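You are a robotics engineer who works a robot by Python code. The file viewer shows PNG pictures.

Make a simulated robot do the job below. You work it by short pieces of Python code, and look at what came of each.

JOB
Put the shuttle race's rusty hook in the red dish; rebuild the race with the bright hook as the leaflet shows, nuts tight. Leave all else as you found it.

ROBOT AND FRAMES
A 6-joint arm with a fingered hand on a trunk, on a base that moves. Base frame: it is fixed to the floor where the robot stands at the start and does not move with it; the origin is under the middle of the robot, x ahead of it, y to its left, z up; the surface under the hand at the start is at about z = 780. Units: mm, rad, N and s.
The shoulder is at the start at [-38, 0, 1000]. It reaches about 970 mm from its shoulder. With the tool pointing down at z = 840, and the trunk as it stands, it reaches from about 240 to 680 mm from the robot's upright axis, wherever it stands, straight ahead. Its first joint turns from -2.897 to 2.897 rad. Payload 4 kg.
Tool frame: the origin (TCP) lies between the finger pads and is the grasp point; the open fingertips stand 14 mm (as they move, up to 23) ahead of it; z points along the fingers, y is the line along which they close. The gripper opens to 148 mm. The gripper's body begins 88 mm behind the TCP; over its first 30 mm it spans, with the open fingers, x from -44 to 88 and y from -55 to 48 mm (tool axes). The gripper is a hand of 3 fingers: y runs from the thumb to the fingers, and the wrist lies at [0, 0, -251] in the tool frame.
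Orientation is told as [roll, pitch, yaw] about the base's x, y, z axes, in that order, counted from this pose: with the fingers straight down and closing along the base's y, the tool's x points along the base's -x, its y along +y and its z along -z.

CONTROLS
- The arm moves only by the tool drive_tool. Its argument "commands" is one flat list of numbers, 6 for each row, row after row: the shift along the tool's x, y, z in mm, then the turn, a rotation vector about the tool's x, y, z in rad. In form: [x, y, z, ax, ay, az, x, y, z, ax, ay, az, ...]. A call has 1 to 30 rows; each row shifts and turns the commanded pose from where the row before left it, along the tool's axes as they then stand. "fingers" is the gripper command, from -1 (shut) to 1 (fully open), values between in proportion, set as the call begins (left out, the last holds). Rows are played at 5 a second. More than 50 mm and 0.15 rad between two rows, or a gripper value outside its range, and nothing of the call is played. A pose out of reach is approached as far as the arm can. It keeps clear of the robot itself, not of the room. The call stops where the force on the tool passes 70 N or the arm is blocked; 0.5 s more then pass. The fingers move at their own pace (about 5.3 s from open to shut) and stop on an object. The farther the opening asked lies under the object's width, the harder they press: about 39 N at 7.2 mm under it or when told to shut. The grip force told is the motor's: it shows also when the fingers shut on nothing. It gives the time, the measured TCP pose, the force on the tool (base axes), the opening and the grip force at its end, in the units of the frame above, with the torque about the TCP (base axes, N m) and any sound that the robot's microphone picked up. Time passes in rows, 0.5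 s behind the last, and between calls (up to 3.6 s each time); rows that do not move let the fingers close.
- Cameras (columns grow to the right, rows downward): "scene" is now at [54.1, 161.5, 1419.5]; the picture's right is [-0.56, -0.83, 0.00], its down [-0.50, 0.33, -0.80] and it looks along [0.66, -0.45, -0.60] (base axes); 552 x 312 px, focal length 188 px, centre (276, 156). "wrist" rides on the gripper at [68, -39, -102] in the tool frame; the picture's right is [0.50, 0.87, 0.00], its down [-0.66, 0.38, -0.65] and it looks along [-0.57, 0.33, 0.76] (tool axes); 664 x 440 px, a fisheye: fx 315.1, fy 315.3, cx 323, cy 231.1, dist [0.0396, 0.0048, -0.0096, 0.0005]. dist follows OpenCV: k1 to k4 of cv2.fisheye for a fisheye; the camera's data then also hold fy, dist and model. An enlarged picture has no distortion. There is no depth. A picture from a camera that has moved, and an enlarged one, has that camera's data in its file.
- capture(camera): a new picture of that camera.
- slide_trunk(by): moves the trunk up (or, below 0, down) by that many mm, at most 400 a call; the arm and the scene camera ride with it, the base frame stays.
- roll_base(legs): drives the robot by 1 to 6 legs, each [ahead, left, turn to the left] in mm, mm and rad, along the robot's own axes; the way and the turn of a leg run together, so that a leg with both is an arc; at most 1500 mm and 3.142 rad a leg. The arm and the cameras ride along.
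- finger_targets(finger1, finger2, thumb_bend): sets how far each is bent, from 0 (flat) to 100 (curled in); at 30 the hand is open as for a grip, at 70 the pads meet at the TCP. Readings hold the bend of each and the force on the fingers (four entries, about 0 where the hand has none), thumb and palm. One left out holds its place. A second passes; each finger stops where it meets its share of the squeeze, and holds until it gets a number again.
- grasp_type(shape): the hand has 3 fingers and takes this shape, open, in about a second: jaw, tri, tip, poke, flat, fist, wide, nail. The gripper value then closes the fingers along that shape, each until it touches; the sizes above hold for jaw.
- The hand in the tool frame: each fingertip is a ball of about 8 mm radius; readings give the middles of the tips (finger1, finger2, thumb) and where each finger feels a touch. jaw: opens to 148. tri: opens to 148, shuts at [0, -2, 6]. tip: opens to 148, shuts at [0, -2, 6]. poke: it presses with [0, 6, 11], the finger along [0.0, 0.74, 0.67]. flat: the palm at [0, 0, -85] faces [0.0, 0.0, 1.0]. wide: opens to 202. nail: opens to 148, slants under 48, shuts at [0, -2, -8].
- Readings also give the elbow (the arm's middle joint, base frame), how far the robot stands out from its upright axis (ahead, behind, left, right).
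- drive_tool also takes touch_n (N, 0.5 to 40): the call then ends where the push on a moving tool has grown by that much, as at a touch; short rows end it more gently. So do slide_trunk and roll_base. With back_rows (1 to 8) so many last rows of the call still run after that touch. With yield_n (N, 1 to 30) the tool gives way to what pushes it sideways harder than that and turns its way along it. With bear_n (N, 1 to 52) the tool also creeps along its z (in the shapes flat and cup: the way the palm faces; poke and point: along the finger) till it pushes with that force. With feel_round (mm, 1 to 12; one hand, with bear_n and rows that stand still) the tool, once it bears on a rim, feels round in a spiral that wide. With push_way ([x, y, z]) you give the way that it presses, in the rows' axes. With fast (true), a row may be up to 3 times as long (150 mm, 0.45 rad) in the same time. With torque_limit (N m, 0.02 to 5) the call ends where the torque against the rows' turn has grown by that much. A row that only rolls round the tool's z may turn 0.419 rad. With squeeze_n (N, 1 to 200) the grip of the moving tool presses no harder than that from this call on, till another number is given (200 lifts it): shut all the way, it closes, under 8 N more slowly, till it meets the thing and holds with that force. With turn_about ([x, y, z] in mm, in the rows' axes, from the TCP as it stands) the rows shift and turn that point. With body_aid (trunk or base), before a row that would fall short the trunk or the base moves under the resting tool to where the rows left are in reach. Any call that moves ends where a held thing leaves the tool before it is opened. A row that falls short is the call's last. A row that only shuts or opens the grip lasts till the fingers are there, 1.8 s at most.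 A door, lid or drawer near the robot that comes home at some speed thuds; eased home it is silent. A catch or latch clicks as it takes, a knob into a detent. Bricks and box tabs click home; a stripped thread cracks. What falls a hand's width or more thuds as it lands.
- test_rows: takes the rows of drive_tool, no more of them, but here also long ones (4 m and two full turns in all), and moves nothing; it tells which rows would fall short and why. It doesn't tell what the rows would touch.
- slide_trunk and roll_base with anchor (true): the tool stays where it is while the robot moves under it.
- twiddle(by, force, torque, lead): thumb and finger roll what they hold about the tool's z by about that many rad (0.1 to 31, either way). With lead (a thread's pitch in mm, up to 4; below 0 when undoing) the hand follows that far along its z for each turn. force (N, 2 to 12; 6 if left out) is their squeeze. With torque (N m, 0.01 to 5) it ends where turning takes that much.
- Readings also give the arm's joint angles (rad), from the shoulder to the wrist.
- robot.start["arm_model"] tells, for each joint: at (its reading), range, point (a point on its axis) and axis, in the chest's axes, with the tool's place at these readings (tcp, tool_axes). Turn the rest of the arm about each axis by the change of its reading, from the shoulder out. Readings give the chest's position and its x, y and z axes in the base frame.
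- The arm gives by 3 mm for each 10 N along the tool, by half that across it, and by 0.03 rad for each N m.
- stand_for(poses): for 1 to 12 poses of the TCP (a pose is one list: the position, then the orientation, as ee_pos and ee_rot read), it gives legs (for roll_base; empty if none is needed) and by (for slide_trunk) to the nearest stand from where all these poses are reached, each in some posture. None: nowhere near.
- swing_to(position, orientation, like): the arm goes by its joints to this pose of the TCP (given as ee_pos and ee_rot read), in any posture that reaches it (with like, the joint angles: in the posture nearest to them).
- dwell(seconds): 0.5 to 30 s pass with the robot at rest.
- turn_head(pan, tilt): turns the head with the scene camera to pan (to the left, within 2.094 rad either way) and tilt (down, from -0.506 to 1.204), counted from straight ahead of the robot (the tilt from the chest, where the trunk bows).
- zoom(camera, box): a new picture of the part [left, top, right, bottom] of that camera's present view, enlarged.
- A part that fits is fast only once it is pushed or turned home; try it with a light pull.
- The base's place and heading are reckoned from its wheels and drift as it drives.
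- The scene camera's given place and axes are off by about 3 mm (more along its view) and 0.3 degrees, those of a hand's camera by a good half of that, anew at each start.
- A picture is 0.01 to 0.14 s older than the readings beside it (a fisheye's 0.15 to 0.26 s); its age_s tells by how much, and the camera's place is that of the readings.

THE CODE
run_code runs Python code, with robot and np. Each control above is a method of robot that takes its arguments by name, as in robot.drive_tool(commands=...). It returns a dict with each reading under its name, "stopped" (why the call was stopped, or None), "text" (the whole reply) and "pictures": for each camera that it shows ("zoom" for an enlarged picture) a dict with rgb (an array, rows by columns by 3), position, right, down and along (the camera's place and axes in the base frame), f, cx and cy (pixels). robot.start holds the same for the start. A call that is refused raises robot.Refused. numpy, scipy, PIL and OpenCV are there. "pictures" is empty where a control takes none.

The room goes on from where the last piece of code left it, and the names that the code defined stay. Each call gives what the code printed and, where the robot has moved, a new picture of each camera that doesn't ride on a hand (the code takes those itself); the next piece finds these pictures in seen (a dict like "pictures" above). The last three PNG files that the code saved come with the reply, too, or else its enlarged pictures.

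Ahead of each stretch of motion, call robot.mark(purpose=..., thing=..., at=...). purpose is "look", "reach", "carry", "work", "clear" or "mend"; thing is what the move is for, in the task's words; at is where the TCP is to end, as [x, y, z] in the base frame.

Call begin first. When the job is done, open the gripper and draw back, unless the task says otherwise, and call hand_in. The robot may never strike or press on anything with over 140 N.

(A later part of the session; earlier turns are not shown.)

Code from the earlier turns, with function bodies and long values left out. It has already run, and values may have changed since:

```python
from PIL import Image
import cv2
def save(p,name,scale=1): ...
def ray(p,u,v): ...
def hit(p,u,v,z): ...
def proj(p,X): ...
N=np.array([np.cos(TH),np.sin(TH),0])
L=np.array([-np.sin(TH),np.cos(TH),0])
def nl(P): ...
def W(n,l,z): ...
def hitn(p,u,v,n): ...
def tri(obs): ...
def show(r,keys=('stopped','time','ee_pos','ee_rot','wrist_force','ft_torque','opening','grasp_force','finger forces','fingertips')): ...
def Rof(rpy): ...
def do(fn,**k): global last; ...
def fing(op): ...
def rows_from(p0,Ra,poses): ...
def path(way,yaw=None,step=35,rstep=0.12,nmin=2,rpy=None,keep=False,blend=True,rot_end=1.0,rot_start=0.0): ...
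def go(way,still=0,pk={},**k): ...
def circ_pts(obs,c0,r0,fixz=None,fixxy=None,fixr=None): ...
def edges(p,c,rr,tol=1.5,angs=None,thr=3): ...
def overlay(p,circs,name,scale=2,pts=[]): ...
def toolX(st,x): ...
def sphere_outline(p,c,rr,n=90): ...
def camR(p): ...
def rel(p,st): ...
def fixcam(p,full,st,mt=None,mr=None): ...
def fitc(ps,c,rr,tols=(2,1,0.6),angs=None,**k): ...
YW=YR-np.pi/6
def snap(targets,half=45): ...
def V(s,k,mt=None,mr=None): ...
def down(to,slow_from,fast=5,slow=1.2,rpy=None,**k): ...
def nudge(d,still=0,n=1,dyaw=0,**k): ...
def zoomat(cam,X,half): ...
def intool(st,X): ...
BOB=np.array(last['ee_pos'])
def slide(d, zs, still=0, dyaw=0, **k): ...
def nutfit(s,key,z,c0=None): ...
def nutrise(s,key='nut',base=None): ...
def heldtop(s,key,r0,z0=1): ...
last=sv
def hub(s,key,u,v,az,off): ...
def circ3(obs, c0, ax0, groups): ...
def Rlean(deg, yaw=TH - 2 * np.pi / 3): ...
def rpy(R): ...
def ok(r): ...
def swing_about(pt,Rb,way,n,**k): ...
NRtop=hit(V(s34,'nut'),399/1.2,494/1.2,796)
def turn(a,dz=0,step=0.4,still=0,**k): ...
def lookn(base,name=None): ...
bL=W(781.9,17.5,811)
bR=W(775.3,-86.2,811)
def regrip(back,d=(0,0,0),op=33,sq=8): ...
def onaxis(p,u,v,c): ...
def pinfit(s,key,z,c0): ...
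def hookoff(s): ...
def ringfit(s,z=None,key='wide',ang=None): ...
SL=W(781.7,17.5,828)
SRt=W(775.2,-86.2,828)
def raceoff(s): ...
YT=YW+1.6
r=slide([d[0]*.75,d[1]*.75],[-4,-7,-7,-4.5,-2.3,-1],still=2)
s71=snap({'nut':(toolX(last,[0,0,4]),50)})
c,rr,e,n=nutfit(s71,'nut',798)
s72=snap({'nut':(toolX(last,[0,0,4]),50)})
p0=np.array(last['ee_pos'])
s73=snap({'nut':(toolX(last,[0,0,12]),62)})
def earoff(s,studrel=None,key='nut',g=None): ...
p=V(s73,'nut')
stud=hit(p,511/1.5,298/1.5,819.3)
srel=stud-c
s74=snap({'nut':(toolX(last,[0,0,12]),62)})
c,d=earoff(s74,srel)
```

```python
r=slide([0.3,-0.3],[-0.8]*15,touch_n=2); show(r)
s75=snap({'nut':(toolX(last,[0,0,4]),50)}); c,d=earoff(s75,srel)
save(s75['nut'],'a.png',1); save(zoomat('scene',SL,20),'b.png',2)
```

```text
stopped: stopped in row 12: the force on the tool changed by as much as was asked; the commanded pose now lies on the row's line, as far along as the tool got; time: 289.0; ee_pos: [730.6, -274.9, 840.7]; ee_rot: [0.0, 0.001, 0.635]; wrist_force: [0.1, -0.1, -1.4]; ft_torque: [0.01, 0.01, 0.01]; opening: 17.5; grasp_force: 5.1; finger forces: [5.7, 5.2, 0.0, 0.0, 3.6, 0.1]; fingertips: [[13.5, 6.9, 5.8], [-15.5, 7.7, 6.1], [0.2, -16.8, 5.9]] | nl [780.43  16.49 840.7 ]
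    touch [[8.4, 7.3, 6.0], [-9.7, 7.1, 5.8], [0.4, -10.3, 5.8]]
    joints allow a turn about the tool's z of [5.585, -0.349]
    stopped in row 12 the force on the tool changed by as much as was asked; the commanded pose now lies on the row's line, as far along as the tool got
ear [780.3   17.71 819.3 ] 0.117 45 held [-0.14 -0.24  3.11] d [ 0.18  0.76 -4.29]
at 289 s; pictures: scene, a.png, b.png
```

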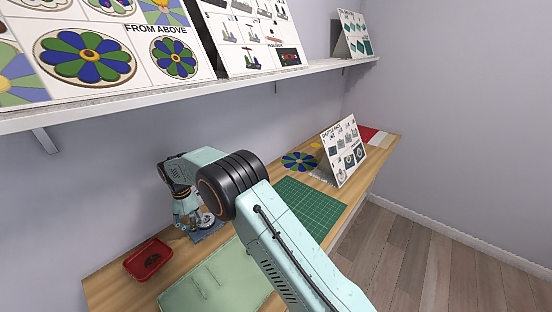

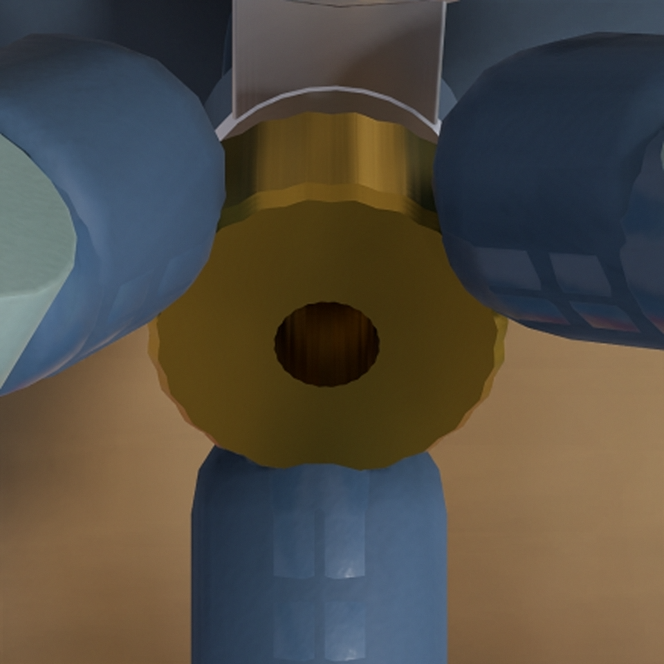

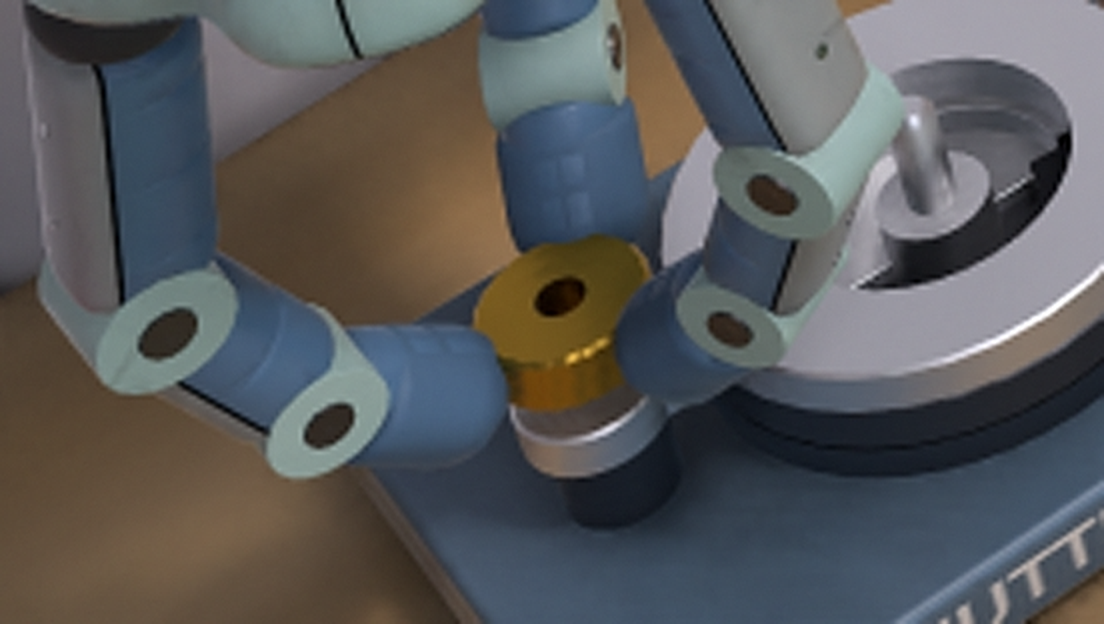

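```python
robot.mark(purpose='work',thing='left nut',at=(SL+[0,0,8]).tolist())
r=do('drive_tool',commands=[0.]*6+[0,0,0,0,0,3.8/13]*13,bear_n=2.5,squeeze_n=6,torque_limit=0.15); show(r)
sa=lookn(bL)
r=slide([0,0],[0.8,0.7],still=2); show(r); sb=lookn(bL)
Image.fromarray(np.hstack([sa['nut']['rgb'],sb['nut']['rgb']])).save('a.png')
```

```text
stopped: None; time: 292.3; ee_pos: [732.0, -276.5, 838.7]; ee_rot: [0.0, -0.002, 3.12]; wrist_force: [2.1, 2.3, 1.1]; ft_torque: [0.03, -0.04, 0.05]; opening: 17.5; grasp_force: 6.0; finger forces: [7.2, 5.8, 0.0, 0.1, 5.4, 0.0]; fingertips: [[14.9, 7.7, 6.1], [-14.7, 7.5, 5.2], [0.2, -16.8, 5.9]] | nl [782.33  15.52 838.7 ]
    touch [[10.2, 6.5, 5.3], [-8.4, 6.2, 6.1], [-0.2, -11.5, 5.5]]
    joints allow a turn about the tool's z of [1.745, -4.189]
  axis [782.06  16.66 811.  ] top [782.57  16.24 836.  ] 3.42 rel [ 0.24  0.72 -2.7 ] held [-0.14 -0.23  3.68]
stopped: None; time: 293.1; ee_pos: [732.0, -276.7, 839.1]; ee_rot: [0.0, -0.002, 3.116]; wrist_force: [3.3, 2.3, -1.1]; ft_torque: [0.02, -0.02, 0.01]; opening: 18.2; grasp_force: 6.4; finger forces: [6.4, 5.1, 0.0, 0.0, 5.4, 0.0]; fingertips: [[14.9, 7.7, 6.1], [-14.7, 7.5, 5.2], [0.2, -16.8, 5.9]] | nl [782.4   15.33 839.1 ]
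    mean force [2.72, 2.15, -1.47]
    touch [[10.1, 6.7, 6.3], [-9.4, 5.9, 5.7], [-0.4, -11.3, 6.4]]
    joints allow a turn about the tool's z of [1.745, -4.189]
  axis [782.18  16.99 811.  ] top [782.66  16.59 836.08] 3.39 rel [ 0.26  1.25 -3.02] held [-0.3  -0.51  4.6 ]
at 293 s; pictures: scene, a.png
```

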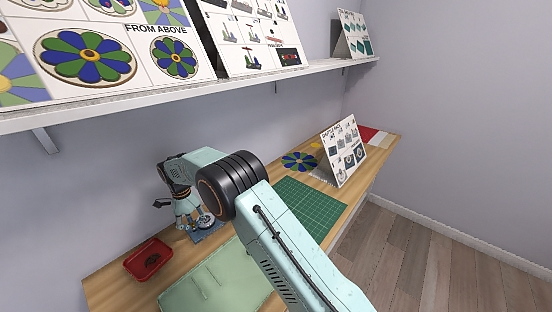

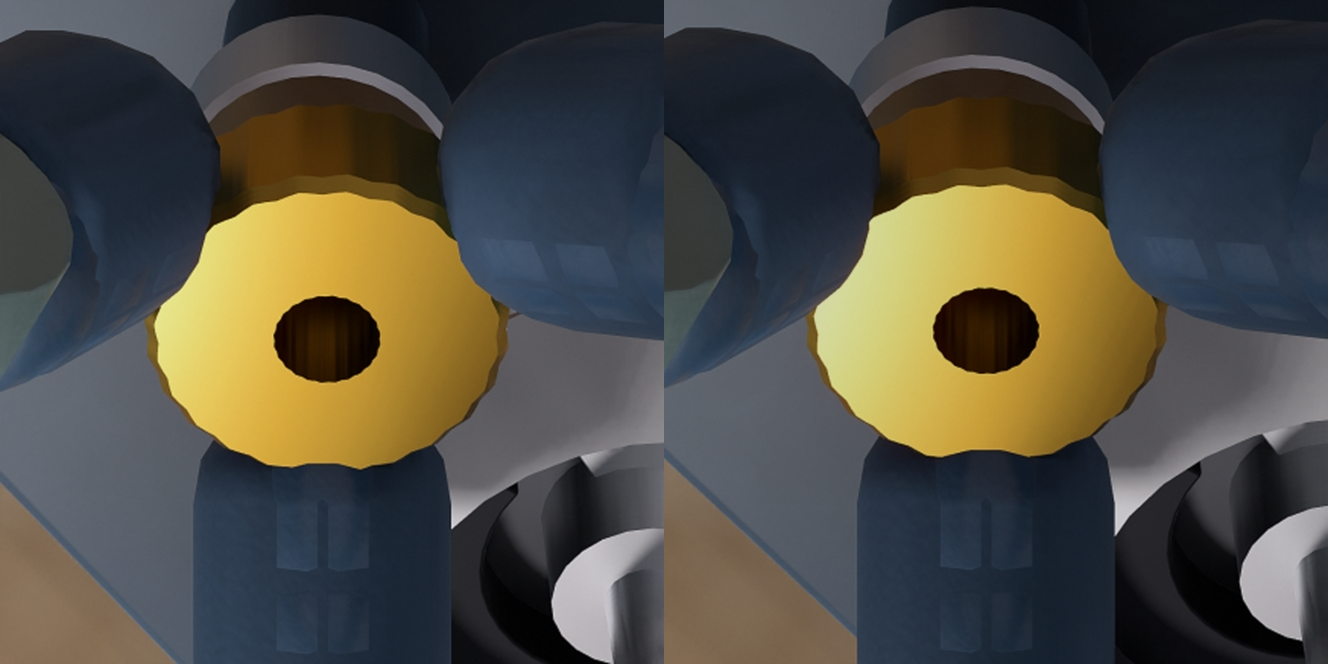

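```python
def brief(r,tag=''):
    print(tag,'| stop:',r['stopped'],'| nl',nl(r['ee_pos']),'yaw',r['ee_rot'][2],'F',r.get('mean force',r['wrist_force']),'T',r['ft_torque'],'op',r['opening'],'ff',r['finger forces'],[ (k,r[k]) for k in r if 'sound' in k or 'hear' in k]); return r
def regrip2(d=(0,0,0),sq=7,to=None):
    to=YT if to is None else to
    r=do('drive_tool',commands=[0.]*6,fingers=fing(33)); assert not r['stopped']
    back=(to-last['ee_rot'][2])%(2*np.pi)
    r=turn(-back); assert not r['stopped']
    r=nudge(list(d),still=4,fingers=-1,squeeze_n=sq); brief(r,'grip'); assert not r['stopped']
ims=[]
for d in ((0.3,0.6,-2.0),(0,0,0),(0,0,0)):
    regrip2(d)
    r=brief(turn(3.8,dz=-0.5,torque_limit=0.12),'turn'); sb=lookn(bL); ims.append(sb['nut']['rgb'])
    if r['stopped']: break
Image.fromarray(np.hstack(ims)).save('a.png')
```

```text
grip | stop: None | nl [782.18  16.97 838.3 ] yaw 0.641 F [0.03, -0.62, 0.41] T [-0.03, -0.07, 0.0] op 18.2 ff [5.9, 5.8, 0.0, 0.0, 5.8, 0.1] []
turn | stop: None | nl [781.9   16.32 836.8 ] yaw 3.128 F [1.5, -0.3, 0.5] T [0.02, -0.01, 0.03] op 19.0 ff [6.5, 5.5, 0.0, 0.0, 5.6, 0.1] []
  axis [781.57  17.17 811.  ] top [782.08  16.76 835.58] 3.4 rel [ 0.18  0.44 -1.22] held [-0.06 -0.11  1.83]
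grip | stop: None | nl [782.55  16.04 837.7 ] yaw 0.633 F [-0.8, -0.11, 0.22] T [-0.01, 0.03, -0.01] op 20.4 ff [4.8, 3.7, 0.0, 0.0, 3.0, 0.1] []
turn | stop: None | nl [782.96  16.1  837.5 ] yaw 3.113 F [0.1, 0.9, 0.4] T [-0.03, -0.03, 0.02] op 20.4 ff [6.9, 5.8, 0.1, 0.0, 4.9, 0.0] []
  axis [782.39  16.7  811.  ] top [782.89  16.3  835.16] 3.43 rel [-0.07  0.2  -2.34] held [-0.1  -0.16  2.49]
grip | stop: None | nl [780.32  17.3  836.8 ] yaw 0.637 F [-0.21, -0.08, 0.3] T [0.02, 0.0, -0.03] op 19.0 ff [4.7, 4.1, 0.1, 0.0, 3.6, 0.1] []
turn | stop: None | nl [780.47  17.47 836.3 ] yaw 3.126 F [-0.1, 0.3, 0.2] T [-0.01, -0.02, 0.06] op 20.6 ff [4.3, 3.9, 0.1, 0.1, 3.3, 0.0] []
  axis [780.    18.21 811.  ] top [780.49  17.81 834.45] 3.41 rel [ 0.03  0.34 -1.85] held [-0.1  -0.17  2.23]
at 317 s; pictures: scene, a.png
```

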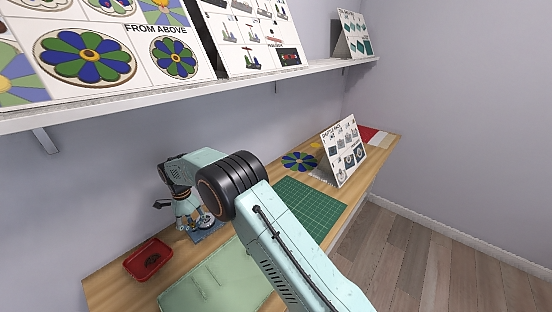

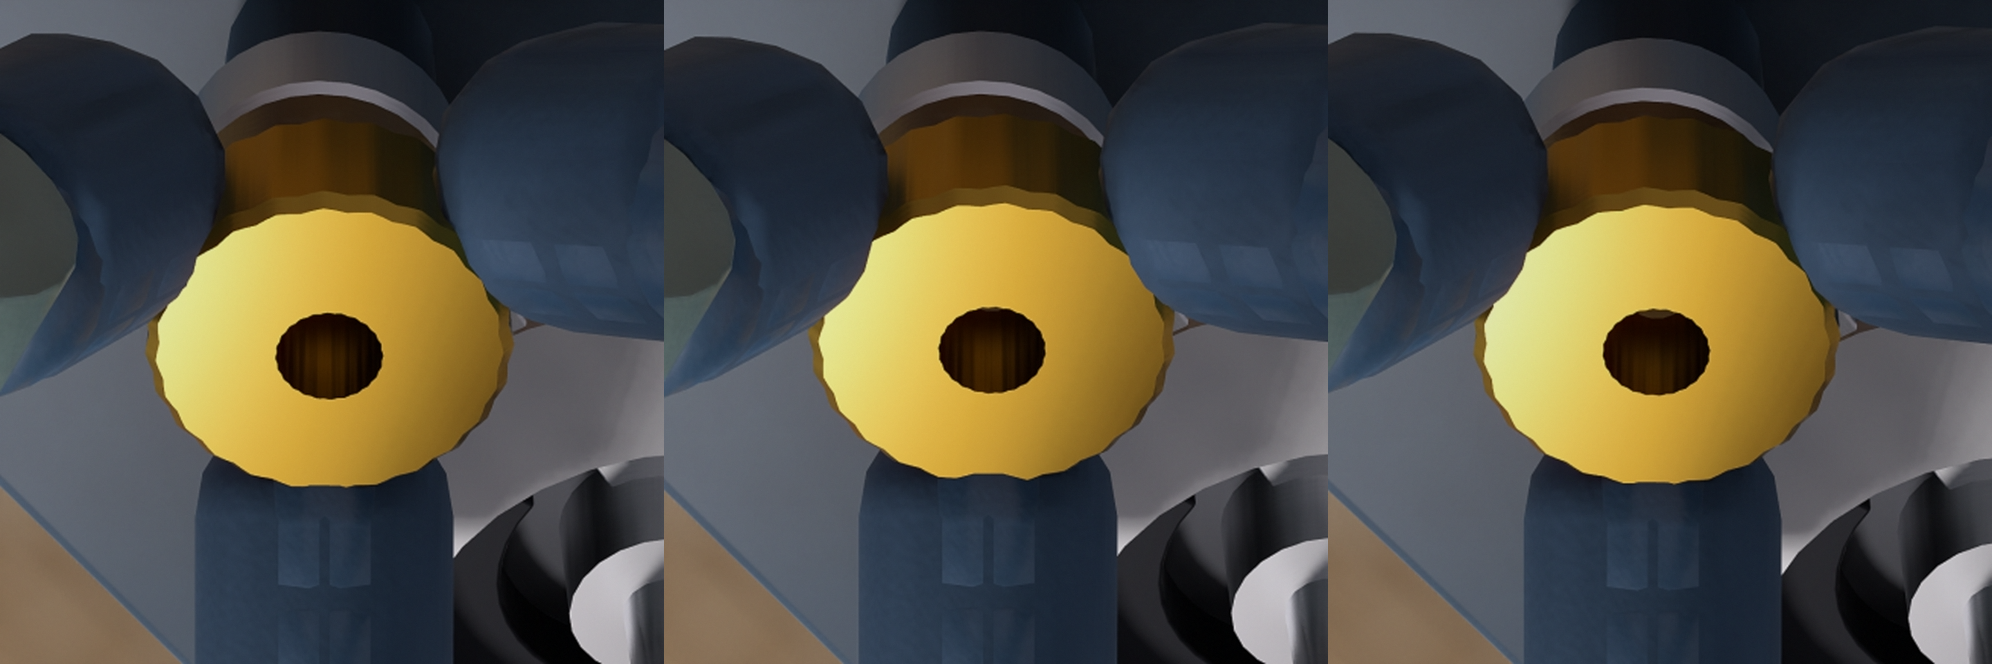

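```python
regrip2((0,0,0),sq=8)
r=brief(do('drive_tool',commands=[0,0,0,0,0,0.36]*6+[0,0,0,0,0,0.135]*12,torque_limit=0.12),'turn'); sb=lookn(bL,'a.png'); print(r['text'])
```

```text
grip | stop: None | nl [782.03  16.26 837.2 ] yaw 0.631 F [-0.68, -0.05, -0.04] T [0.01, 0.01, -0.01] op 19.9 ff [5.6, 4.7, 0.0, 0.0, 4.0, 0.0] []
turn | stop: None | nl [782.7   15.67 835.3 ] yaw 3.137 F [3.3, 0.6, -0.2] T [-0.02, -0.01, 0.01] op 19.1 ff [6.0, 4.1, 0.0, 0.0, 4.2, 0.0] []
  axis [782.44  16.6  811.  ] top [782.96  16.18 833.71] 3.41 rel [ 0.27  0.51 -1.59] held [-0.05 -0.08  2.36]
time: 327.3
ee_pos: [732.4, -276.5, 835.3]
ee_rot: [-0.006, -0.001, 3.137]
wrist_force: [3.3, 0.6, -0.2]
ft_torque: [-0.02, -0.01, 0.01]
opening: 19.1
grasp_force: 7.3
shape: tip
bend: [65.0, 65.0, 65.0]
finger forces: [6.0, 4.1, 0.0, 0.0, 4.2, 0.0]
fingertips: [[15.3, 8.3, 5.9], [-15.4, 8.6, 5.9], [-0.1, -17.1, 4.7]]
touch: [[9.6, 5.9, 6.4], [-9.5, 6.5, 5.6], [0.1, -11.3, 5.7]]
joint angles: [0.012, 0.675, 0.0, 1.176, 0.01, 1.093, 1.166]
elbow: [431.3, -146.3, 1211.8]
joints allow a turn about the tool's z of: [1.745, -4.189]
trunk travel left (down, up): [-150.0, 167.0]
robot x, y, heading: [186.2, -36.8, -0.392]
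stands out: [671.0, 316.0, 365.0, 260.0]
chest position: [119.3, -15.9, 1007.2]
chest axes: [[0.9054, -0.3764, -0.1965], [0.3839, 0.9234, -0.0001], [0.1815, -0.0753, 0.9805]]
head pan, tilt: [-0.852, 0.55]
at 327 s; pictures: scene, a.png
```

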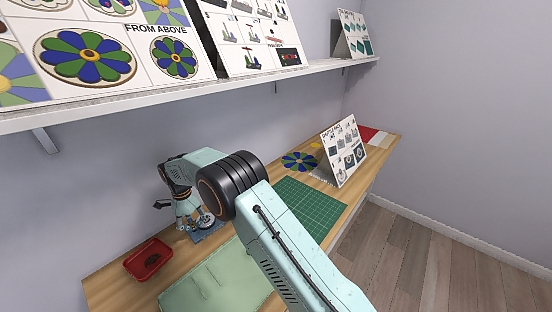

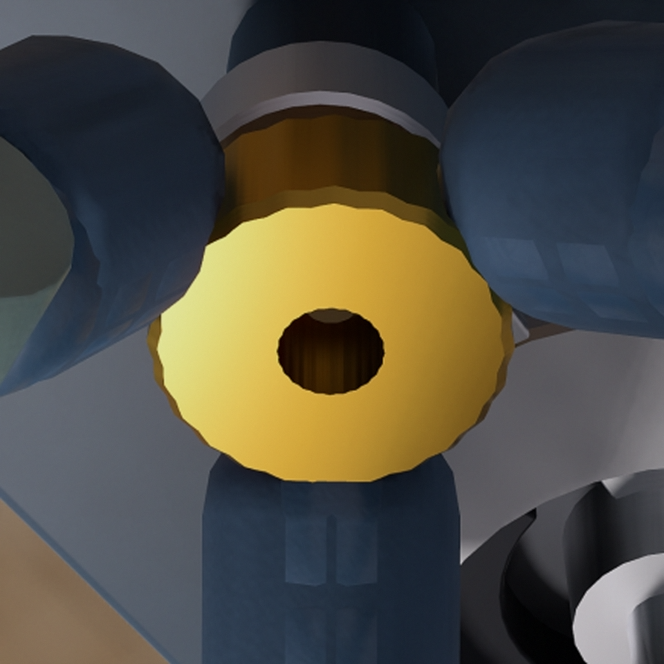

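```python
regrip2((0.4,0.2,0.2),sq=10,to=YW)
sa=lookn(bL)
r=brief(do('drive_tool',commands=[0,0,0,0,0,0.1]*21,torque_limit=0.12),'turn'); sb=lookn(bL); print(r['text'])
Image.fromarray(np.hstack([sa['nut']['rgb'],sb['nut']['rgb']])).save('a.png')
```

```text
grip | stop: None | nl [780.88  16.45 835.4 ] yaw -0.966 F [-0.4, 1.22, 0.01] T [0.0, 0.0, -0.08] op 19.8 ff [6.2, 5.3, 0.0, 0.1, 5.7, 0.0] []
  axis [780.48  16.99 811.  ] top [780.42  15.95 833.6 ] 3.42 rel [-0.46 -0.5  -1.8 ] held [-0.27 -0.46  2.37]
turn | stop: stopped in row 15: the torque grew by the amount asked; the commanded pose is now the measured one | nl [783.09  17.12 835.6 ] yaw -2.377 F [1.0, 0.9, 0.0] T [-0.02, -0.02, 0.1] op 19.7 ff [8.2, 9.6, 0.1, 0.0, 8.6, 0.0] []
  axis [781.19  17.84 811.  ] top [781.83  17.9  834.41] 3.39 rel [-1.26  0.78 -1.19] held [-0.59 -1.03  2.4 ]
time: 336.2
ee_pos: [733.3, -275.3, 835.6]
ee_rot: [0.0, 0.004, -2.377]
wrist_force: [1.0, 0.9, 0.0]
ft_torque: [-0.02, -0.02, 0.1]
opening: 19.7
grasp_force: 10.1
shape: tip
bend: [66.0, 65.0, 64.0]
finger forces: [8.2, 9.6, 0.1, 0.0, 8.6, 0.0]
fingertips: [[13.9, 7.2, 6.0], [-15.5, 8.4, 6.7], [-0.7, -17.0, 5.5]]
touch: [[8.9, 4.6, 6.6], [-11.6, 4.6, 5.6], [-0.3, -12.1, 5.2]]
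joint angles: [0.009, 0.679, 0.0, 1.169, 0.003, 1.094, 0.401]
elbow: [433.3, -148.4, 1210.5]
joints allow a turn about the tool's z of: [2.618, -3.316]
trunk travel left (down, up): [-150.0, 167.0]
robot x, y, heading: [186.2, -36.8, -0.392]
stands out: [651.0, 316.0, 365.0, 260.0]
chest position: [119.1, -15.9, 1007.2]
chest axes: [[0.9054, -0.3764, -0.1963], [0.3839, 0.9234, 0.0], [0.1812, -0.0753, 0.9806]]
head pan, tilt: [-0.852, 0.55]
stopped in row 15: the torque grew by the amount asked; the commanded pose is now the measured one
at 336 s; pictures: scene, a.png
```

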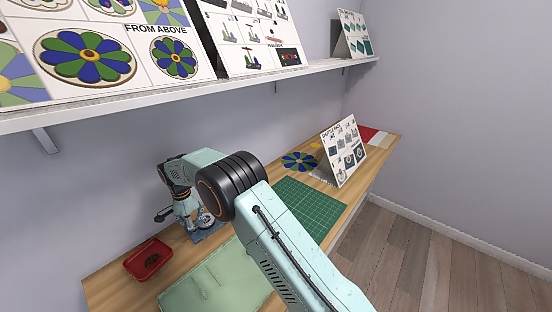

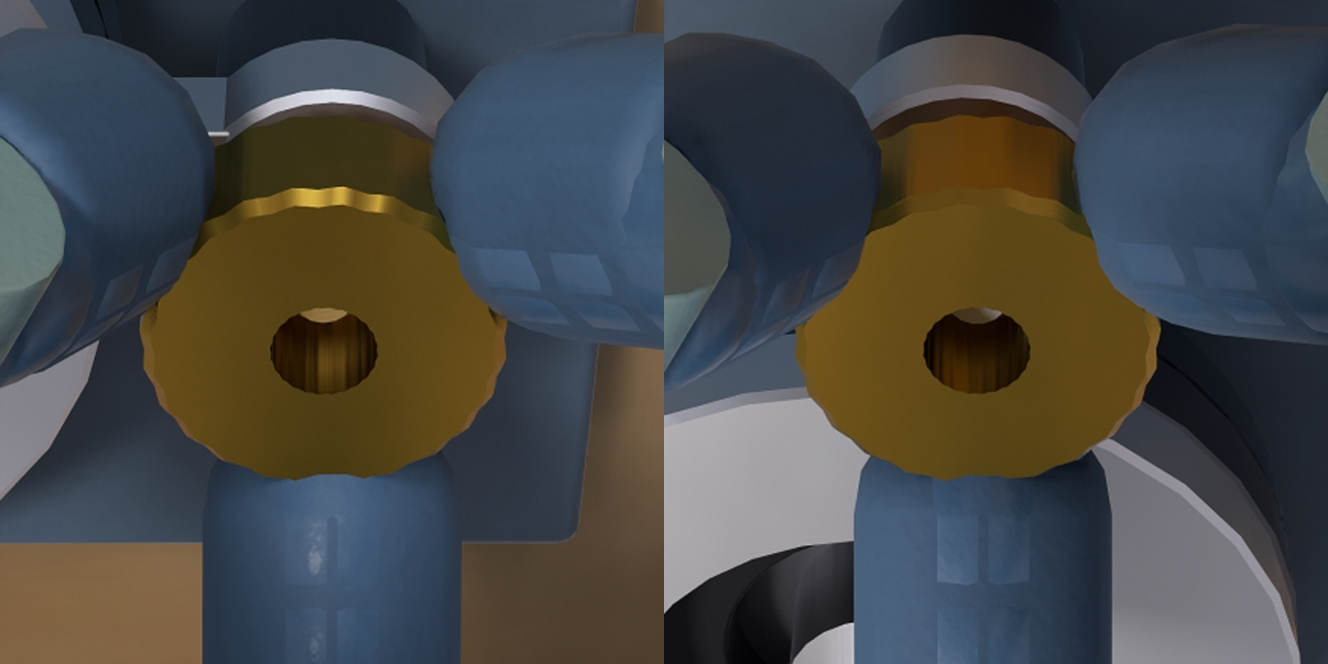

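```python
import inspect
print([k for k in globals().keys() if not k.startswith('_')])
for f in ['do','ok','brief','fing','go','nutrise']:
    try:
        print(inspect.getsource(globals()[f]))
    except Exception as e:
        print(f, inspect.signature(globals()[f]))
s=snap({'nut':(toolX(last,[0,0,4]),50)})
save(s['nut'],'a.png'); save(s['full'],'b.png',1.5)
s_before=s
```

```text
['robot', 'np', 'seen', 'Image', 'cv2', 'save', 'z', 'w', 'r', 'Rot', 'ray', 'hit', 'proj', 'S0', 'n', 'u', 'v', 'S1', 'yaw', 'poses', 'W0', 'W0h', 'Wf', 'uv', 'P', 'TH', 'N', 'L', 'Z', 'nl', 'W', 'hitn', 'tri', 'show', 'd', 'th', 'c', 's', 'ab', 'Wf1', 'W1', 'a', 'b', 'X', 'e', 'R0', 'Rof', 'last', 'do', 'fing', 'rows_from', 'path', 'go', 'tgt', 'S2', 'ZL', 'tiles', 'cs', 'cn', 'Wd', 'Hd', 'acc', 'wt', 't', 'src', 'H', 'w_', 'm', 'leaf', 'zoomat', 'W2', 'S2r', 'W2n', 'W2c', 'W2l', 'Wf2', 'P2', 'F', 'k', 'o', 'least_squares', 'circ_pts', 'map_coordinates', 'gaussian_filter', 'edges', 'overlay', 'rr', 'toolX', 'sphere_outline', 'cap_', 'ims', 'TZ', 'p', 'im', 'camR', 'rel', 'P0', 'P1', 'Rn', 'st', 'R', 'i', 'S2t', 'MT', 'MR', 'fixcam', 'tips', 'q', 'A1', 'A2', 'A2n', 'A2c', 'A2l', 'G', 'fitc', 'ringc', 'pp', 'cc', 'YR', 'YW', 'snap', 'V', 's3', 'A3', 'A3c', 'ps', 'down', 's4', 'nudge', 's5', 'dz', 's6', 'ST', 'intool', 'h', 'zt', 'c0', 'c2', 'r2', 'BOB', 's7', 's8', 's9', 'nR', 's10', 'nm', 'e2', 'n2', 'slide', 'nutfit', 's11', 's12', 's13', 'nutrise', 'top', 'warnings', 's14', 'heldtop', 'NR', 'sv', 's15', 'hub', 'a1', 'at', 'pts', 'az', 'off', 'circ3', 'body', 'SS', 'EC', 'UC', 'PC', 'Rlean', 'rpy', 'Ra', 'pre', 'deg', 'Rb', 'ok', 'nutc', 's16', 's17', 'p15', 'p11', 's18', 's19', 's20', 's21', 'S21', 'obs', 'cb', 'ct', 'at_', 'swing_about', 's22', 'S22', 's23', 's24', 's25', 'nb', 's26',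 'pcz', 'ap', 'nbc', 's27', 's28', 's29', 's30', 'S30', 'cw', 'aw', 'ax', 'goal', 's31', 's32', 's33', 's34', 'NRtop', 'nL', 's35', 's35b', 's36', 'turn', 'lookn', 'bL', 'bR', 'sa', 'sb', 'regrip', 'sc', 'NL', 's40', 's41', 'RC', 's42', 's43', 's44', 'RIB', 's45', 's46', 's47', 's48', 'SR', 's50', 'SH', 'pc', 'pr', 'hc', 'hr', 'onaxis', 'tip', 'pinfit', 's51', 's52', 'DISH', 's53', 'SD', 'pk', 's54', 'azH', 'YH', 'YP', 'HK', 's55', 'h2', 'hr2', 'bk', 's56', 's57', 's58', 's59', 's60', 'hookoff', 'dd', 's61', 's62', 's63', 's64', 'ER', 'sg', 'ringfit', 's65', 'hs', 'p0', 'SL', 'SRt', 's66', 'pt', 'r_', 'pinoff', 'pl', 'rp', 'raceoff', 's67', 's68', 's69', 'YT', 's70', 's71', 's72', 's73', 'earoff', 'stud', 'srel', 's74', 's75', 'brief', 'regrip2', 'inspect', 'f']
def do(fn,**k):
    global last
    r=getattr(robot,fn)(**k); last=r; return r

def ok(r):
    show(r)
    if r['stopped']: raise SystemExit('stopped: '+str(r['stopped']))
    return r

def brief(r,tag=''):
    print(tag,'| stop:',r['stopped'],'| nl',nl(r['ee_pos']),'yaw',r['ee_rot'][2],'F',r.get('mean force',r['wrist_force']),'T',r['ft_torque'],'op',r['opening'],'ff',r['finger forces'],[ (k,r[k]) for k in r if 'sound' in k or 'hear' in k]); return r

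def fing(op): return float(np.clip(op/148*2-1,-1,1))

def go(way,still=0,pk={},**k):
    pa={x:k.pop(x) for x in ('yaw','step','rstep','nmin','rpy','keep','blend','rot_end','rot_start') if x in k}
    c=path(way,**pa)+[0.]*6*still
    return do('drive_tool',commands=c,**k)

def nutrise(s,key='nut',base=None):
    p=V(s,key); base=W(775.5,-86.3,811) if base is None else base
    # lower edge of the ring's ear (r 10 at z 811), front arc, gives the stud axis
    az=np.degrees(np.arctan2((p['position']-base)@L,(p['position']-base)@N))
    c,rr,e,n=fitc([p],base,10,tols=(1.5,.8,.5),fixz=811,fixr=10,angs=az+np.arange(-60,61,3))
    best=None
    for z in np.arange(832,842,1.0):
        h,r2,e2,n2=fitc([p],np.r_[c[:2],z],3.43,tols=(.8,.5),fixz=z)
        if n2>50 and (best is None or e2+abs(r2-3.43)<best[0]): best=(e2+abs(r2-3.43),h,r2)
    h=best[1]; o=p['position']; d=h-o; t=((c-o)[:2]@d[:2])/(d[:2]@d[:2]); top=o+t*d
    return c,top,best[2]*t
at 336 s; pictures: a.png, b.png
```

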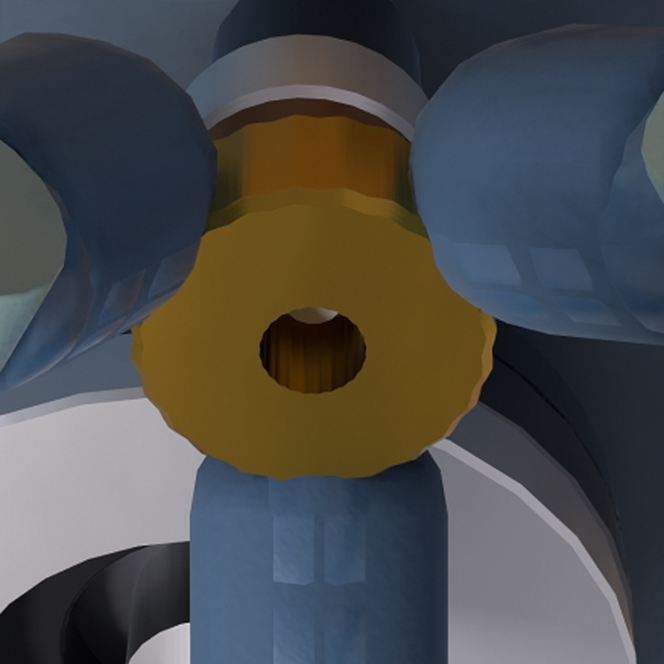

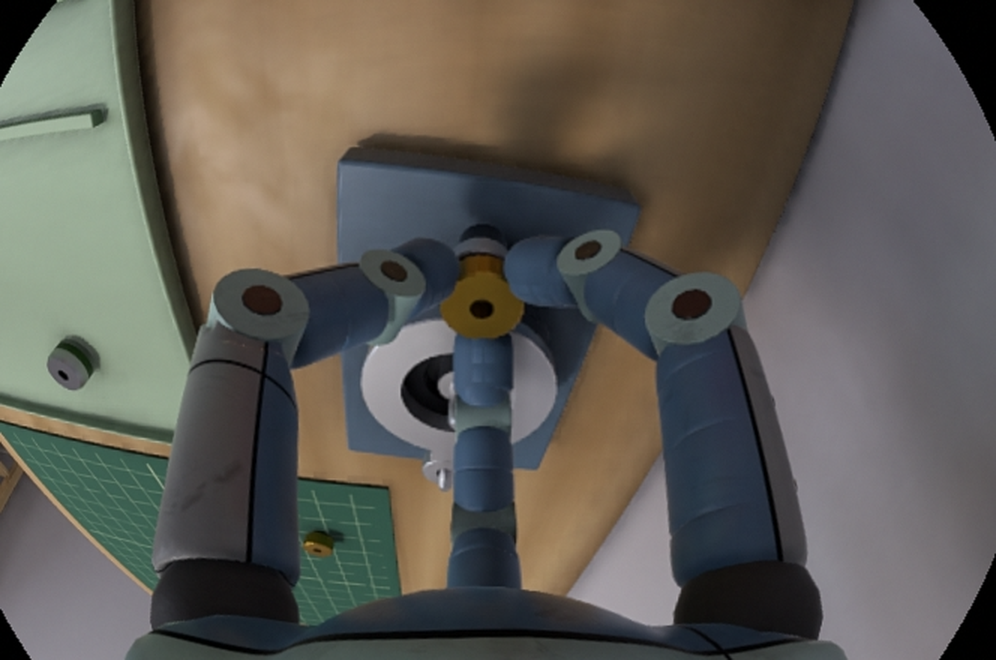

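```python
robot.mark(purpose='work',thing='left nut',at=[float(x) for x in last['ee_pos']])
r=do('drive_tool',commands=[0.]*6+[0,0,0,0,0,0.035]*10,squeeze_n=14,torque_limit=0.11)
brief(r); print(r['text'])
s=snap({'nut':(toolX(last,[0,0,4]),50)})
save(s['nut'],'a.png')
```

```text
| stop: None | nl [781.86  18.03 835.1 ] yaw -2.725 F [-1.7, 3.4, 0.8] T [0.02, 0.04, 0.16] op 19.7 ff [14.2, 12.8, 0.0, 0.1, 11.4, 0.0] []
time: 338.7
ee_pos: [732.5, -274.0, 835.1]
ee_rot: [-0.004, 0.004, -2.725]
wrist_force: [-1.7, 3.4, 0.8]
ft_torque: [0.02, 0.04, 0.16]
opening: 19.7
grasp_force: 13.6
shape: tip
bend: [66.0, 66.0, 65.0]
finger forces: [14.2, 12.8, 0.0, 0.1, 11.4, 0.0]
fingertips: [[14.1, 5.8, 5.1], [-15.1, 7.4, 4.9], [-0.3, -15.8, 5.0]]
touch: [[9.4, 4.9, 5.8], [-10.4, 4.9, 5.4], [0.6, -11.3, 4.8]]
joint angles: [0.01, 0.679, 0.0, 1.173, 0.01, 1.093, 0.745]
elbow: [434.2, -148.4, 1210.4]
joints allow a turn about the tool's z of: [2.269, -3.665]
trunk travel left (down, up): [-150.0, 167.0]
robot x, y, heading: [186.1, -36.8, -0.392]
stands out: [657.0, 316.0, 365.0, 260.0]
chest position: [119.4, -14.2, 1006.6]
chest axes: [[0.9055, -0.3765, -0.1959], [0.3839, 0.9234, -0.0001], [0.1809, -0.0751, 0.9806]]
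head pan, tilt: [-0.852, 0.55]
at 339 s; pictures: scene, a.png
```

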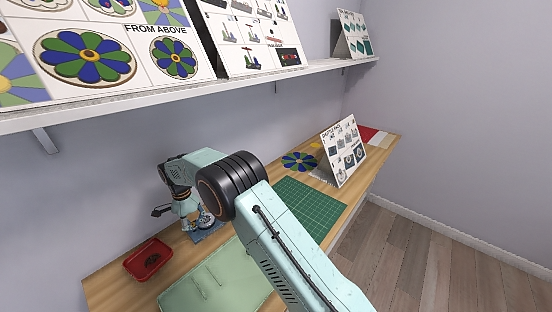

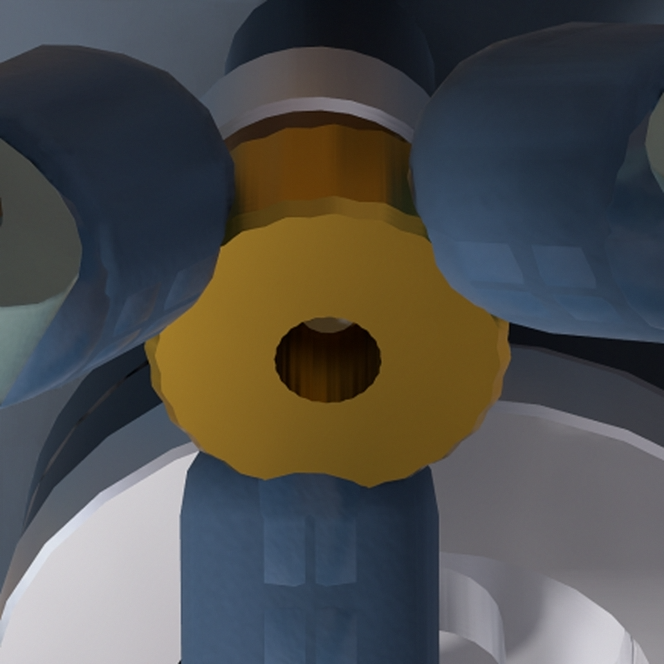

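```python
s_after=s
def topview(s,key,c,half=16,res=0.05):
    p=V(s,key); g=np.arange(-half,half,res)
    A,B=np.meshgrid(g,g)
    X=c[None,None,:]+(-B[...,None])*N+(-A[...,None])*L
    uv=proj(p,X.reshape(-1,3)).reshape(A.shape+(2,)).astype(np.float32)
    return cv2.remap(p['rgb'],uv[...,0],uv[...,1],cv2.INTER_CUBIC)
ims=[]
for s_ in (s_before,s_after):
    c,rr,e,n=nutfit(s_,'nut',833.4); print(nl(c),rr,e,n)
    ims.append(topview(s_,'nut',c))
Image.fromarray(np.clip(np.hstack(ims)*1.6,0,255).astype(np.uint8)).save('a.png')
```

```text
[781.89  17.16 833.4 ] 3.4206436804929767 0.018455822490482943 72
[781.6   17.86 833.4 ] 3.396529775978359 0.01904407777240702 72
at 339 s; pictures: a.png
```

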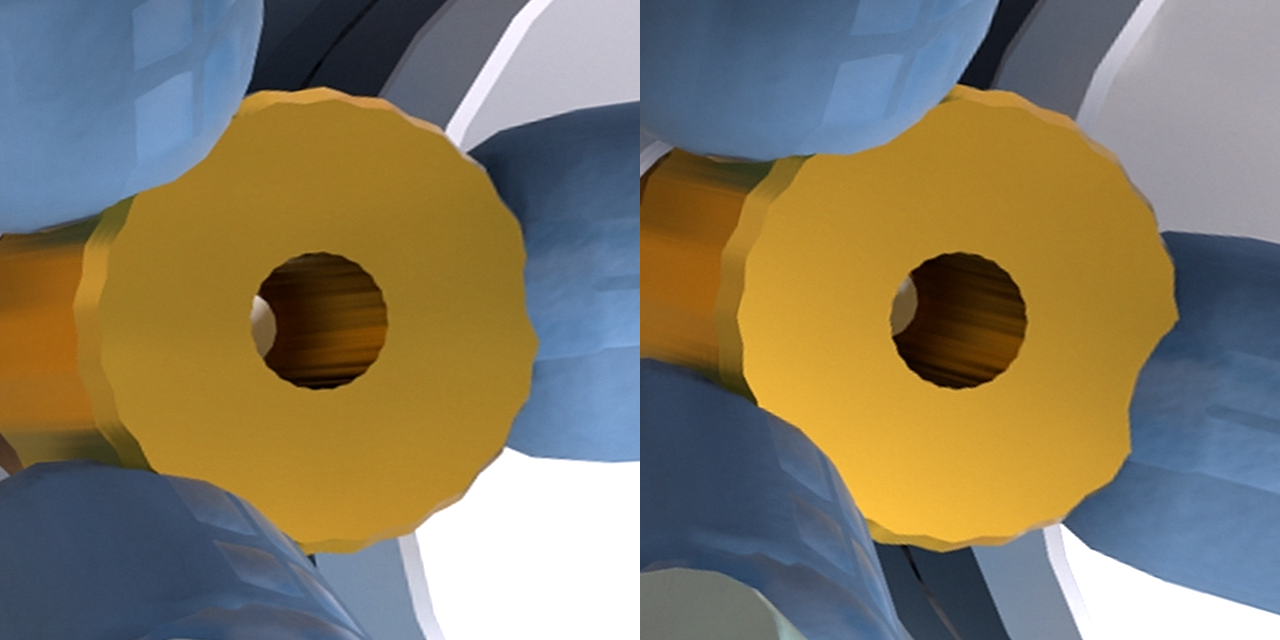

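```python
def polar(s,key,c,r0=9.5,r1=13.5):
    p=V(s,key); a=np.radians(np.arange(0,360,0.25)); rr=np.arange(r0,r1,0.02)
    A,Rr=np.meshgrid(a,rr)
    X=c[None,None,:]+(Rr*np.cos(A))[...,None]*N+(Rr*np.sin(A))[...,None]*L
    uv=proj(p,X.reshape(-1,3)).reshape(A.shape+(2,)).astype(np.float32)
    return cv2.remap(p['rgb'],uv[...,0],uv[...,1],cv2.INTER_CUBIC)
ims=[]
for s_ in (s_before,s_after):
    c,rr,e,n=nutfit(s_,'nut',833.4)
    ims.append(polar(s_,'nut',c)); ims.append(polar(s_,'nut',c,2.6,4.2))
Image.fromarray(np.clip(np.vstack(ims)*1.7,0,255).astype(np.uint8)).save('a.png')
```

```text
at 339 s; pictures: a.png
```

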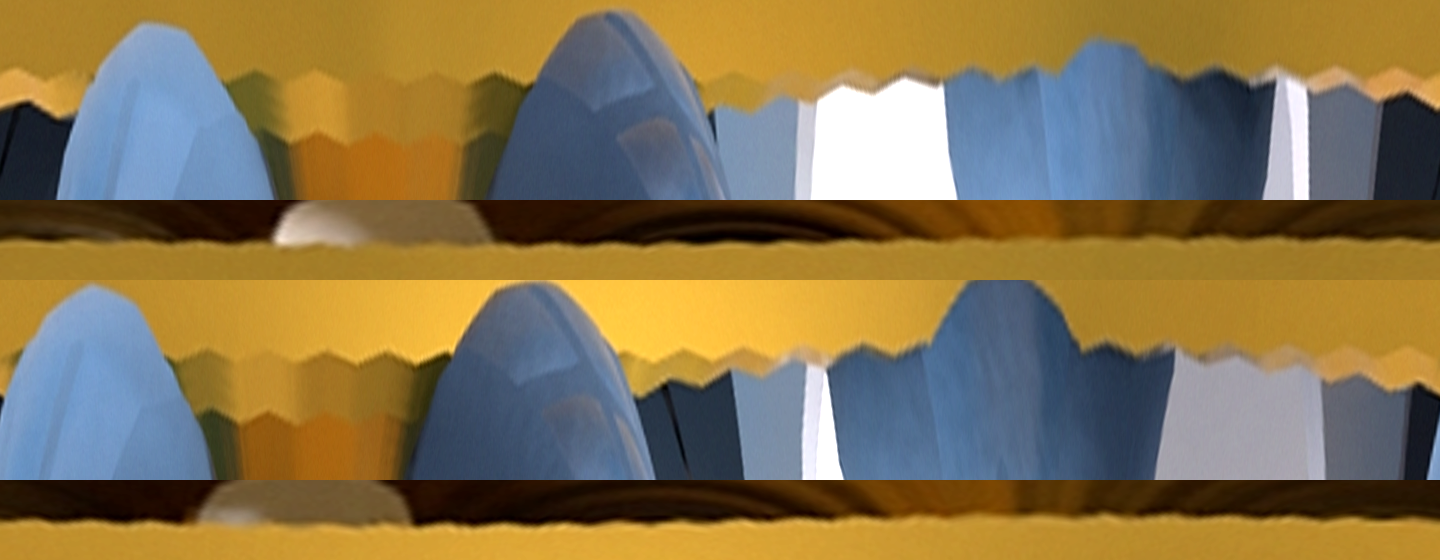

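```python
r=do('drive_tool',commands=[0,0,0,0,0,0.035]*11,squeeze_n=14,torque_limit=0.07)
brief(r); print(r['text'].splitlines()[-2:], r['fingertips'])
s=snap({'nut':(toolX(last,[0,0,4]),50)}); s_after2=s
ims=[]
for s_ in (s_after,s_after2):
    c,rr,e,n=nutfit(s_,'nut',833.4)
    ims.append(polar(s_,'nut',c)); ims.append(polar(s_,'nut',c,2.6,4.2))
Image.fromarray(np.clip(np.vstack(ims)*1.7,0,255).astype(np.uint8)).save('a.png'); save(s['nut'],'b.png')
```

```text
| stop: None | nl [779.38  12.94 836.6 ] yaw -3.119 F [-9.9, -3.0, 0.3] T [-0.02, 0.07, -0.01] op 18.0 ff [12.2, 9.3, 0.0, 0.1, 13.1, 0.0] []
['chest axes: [[0.9055, -0.3767, -0.1952], [0.3842, 0.9233, 0.0005], [0.18, -0.0755, 0.9808]]', 'head pan, tilt: [-0.852, 0.55]'] [[-2.7, 13.1, -1.3], [-11.1, 7.0, 3.4], [0.4, -18.1, 6.6]]
at 342 s; pictures: scene, a.png, b.png
```

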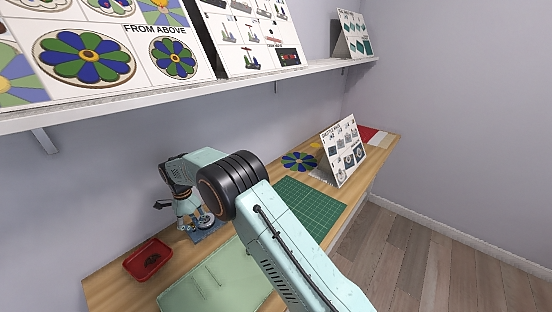

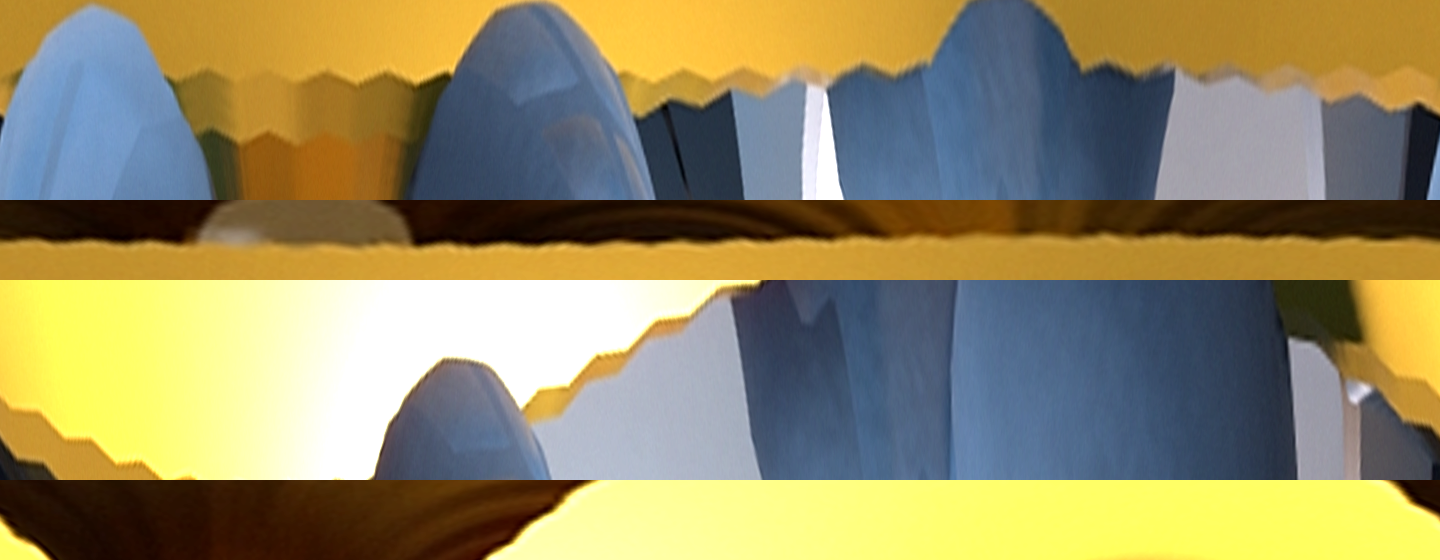

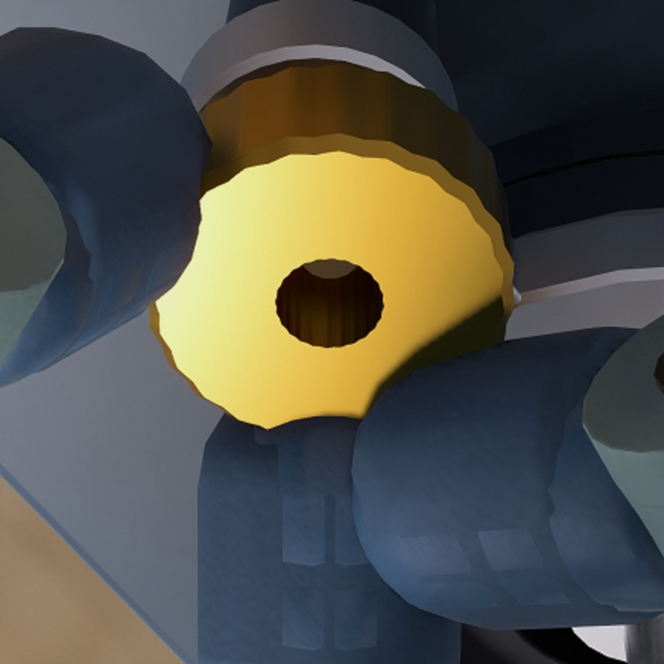

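```python
p=V(s_after2,'nut'); c0=hit(p,330,303,833.4)
c2,rr,e,n=nutfit(s_after2,'nut',833.4,c0); print(nl(c2),rr,e,n)
c1=nutfit(s_after,'nut',833.4)[0]
ims=[polar(s_after,'nut',c1),polar(s_after,'nut',c1,2.6,4.2),polar(s_after2,'nut',c2)//4*3,polar(s_after2,'nut',c2,2.6,4.2)]
Image.fromarray(np.clip(np.vstack(ims)*1.7,0,255).astype(np.uint8)).save('a.png'); print(last['text']); print(nl(NRtop),nl(SRt),nl(SL),nl(bR),nl(BOB))
save(s_after2['full'],'b.png',1.5)
```

```text
[781.17  15.55 833.4 ] 3.4346190094266413 0.018691784237948372 72
time: 342.1
ee_pos: [728.3, -277.8, 836.6]
ee_rot: [-0.004, -0.001, -3.119]
wrist_force: [-9.9, -3.0, 0.3]
ft_torque: [-0.02, 0.07, -0.01]
opening: 18.0
grasp_force: 13.6
shape: tip
bend: [73.0, 68.0, 64.0]
finger forces: [12.2, 9.3, 0.0, 0.1, 13.1, 0.0]
fingertips: [[-2.7, 13.1, -1.3], [-11.1, 7.0, 3.4], [0.4, -18.1, 6.6]]
touch: [[-0.7, 8.9, 3.1], [-6.8, 4.5, 4.3], [2.2, -13.0, 5.6]]
joint angles: [0.014, 0.675, 0.0, 1.176, 0.009, 1.096, 1.136]
elbow: [434.1, -150.6, 1212.3]
joints allow a turn about the tool's z of: [1.745, -4.014]
trunk travel left (down, up): [-150.0, 167.0]
robot x, y, heading: [186.0, -36.8, -0.392]
stands out: [668.0, 316.0, 364.0, 260.0]
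chest position: [118.5, -14.3, 1006.4]
chest axes: [[0.9055, -0.3767, -0.1952], [0.3842, 0.9233, 0.0005], [0.18, -0.0755, 0.9808]]
head pan, tilt: [-0.852, 0.55]
[ 684.1 -244.9  796. ] [775.2 -86.2 828. ] [781.7  17.5 828. ] [775.3 -86.2 811. ] [557.27 -70.75 804.  ]
at 342 s; pictures: a.png, b.png
```

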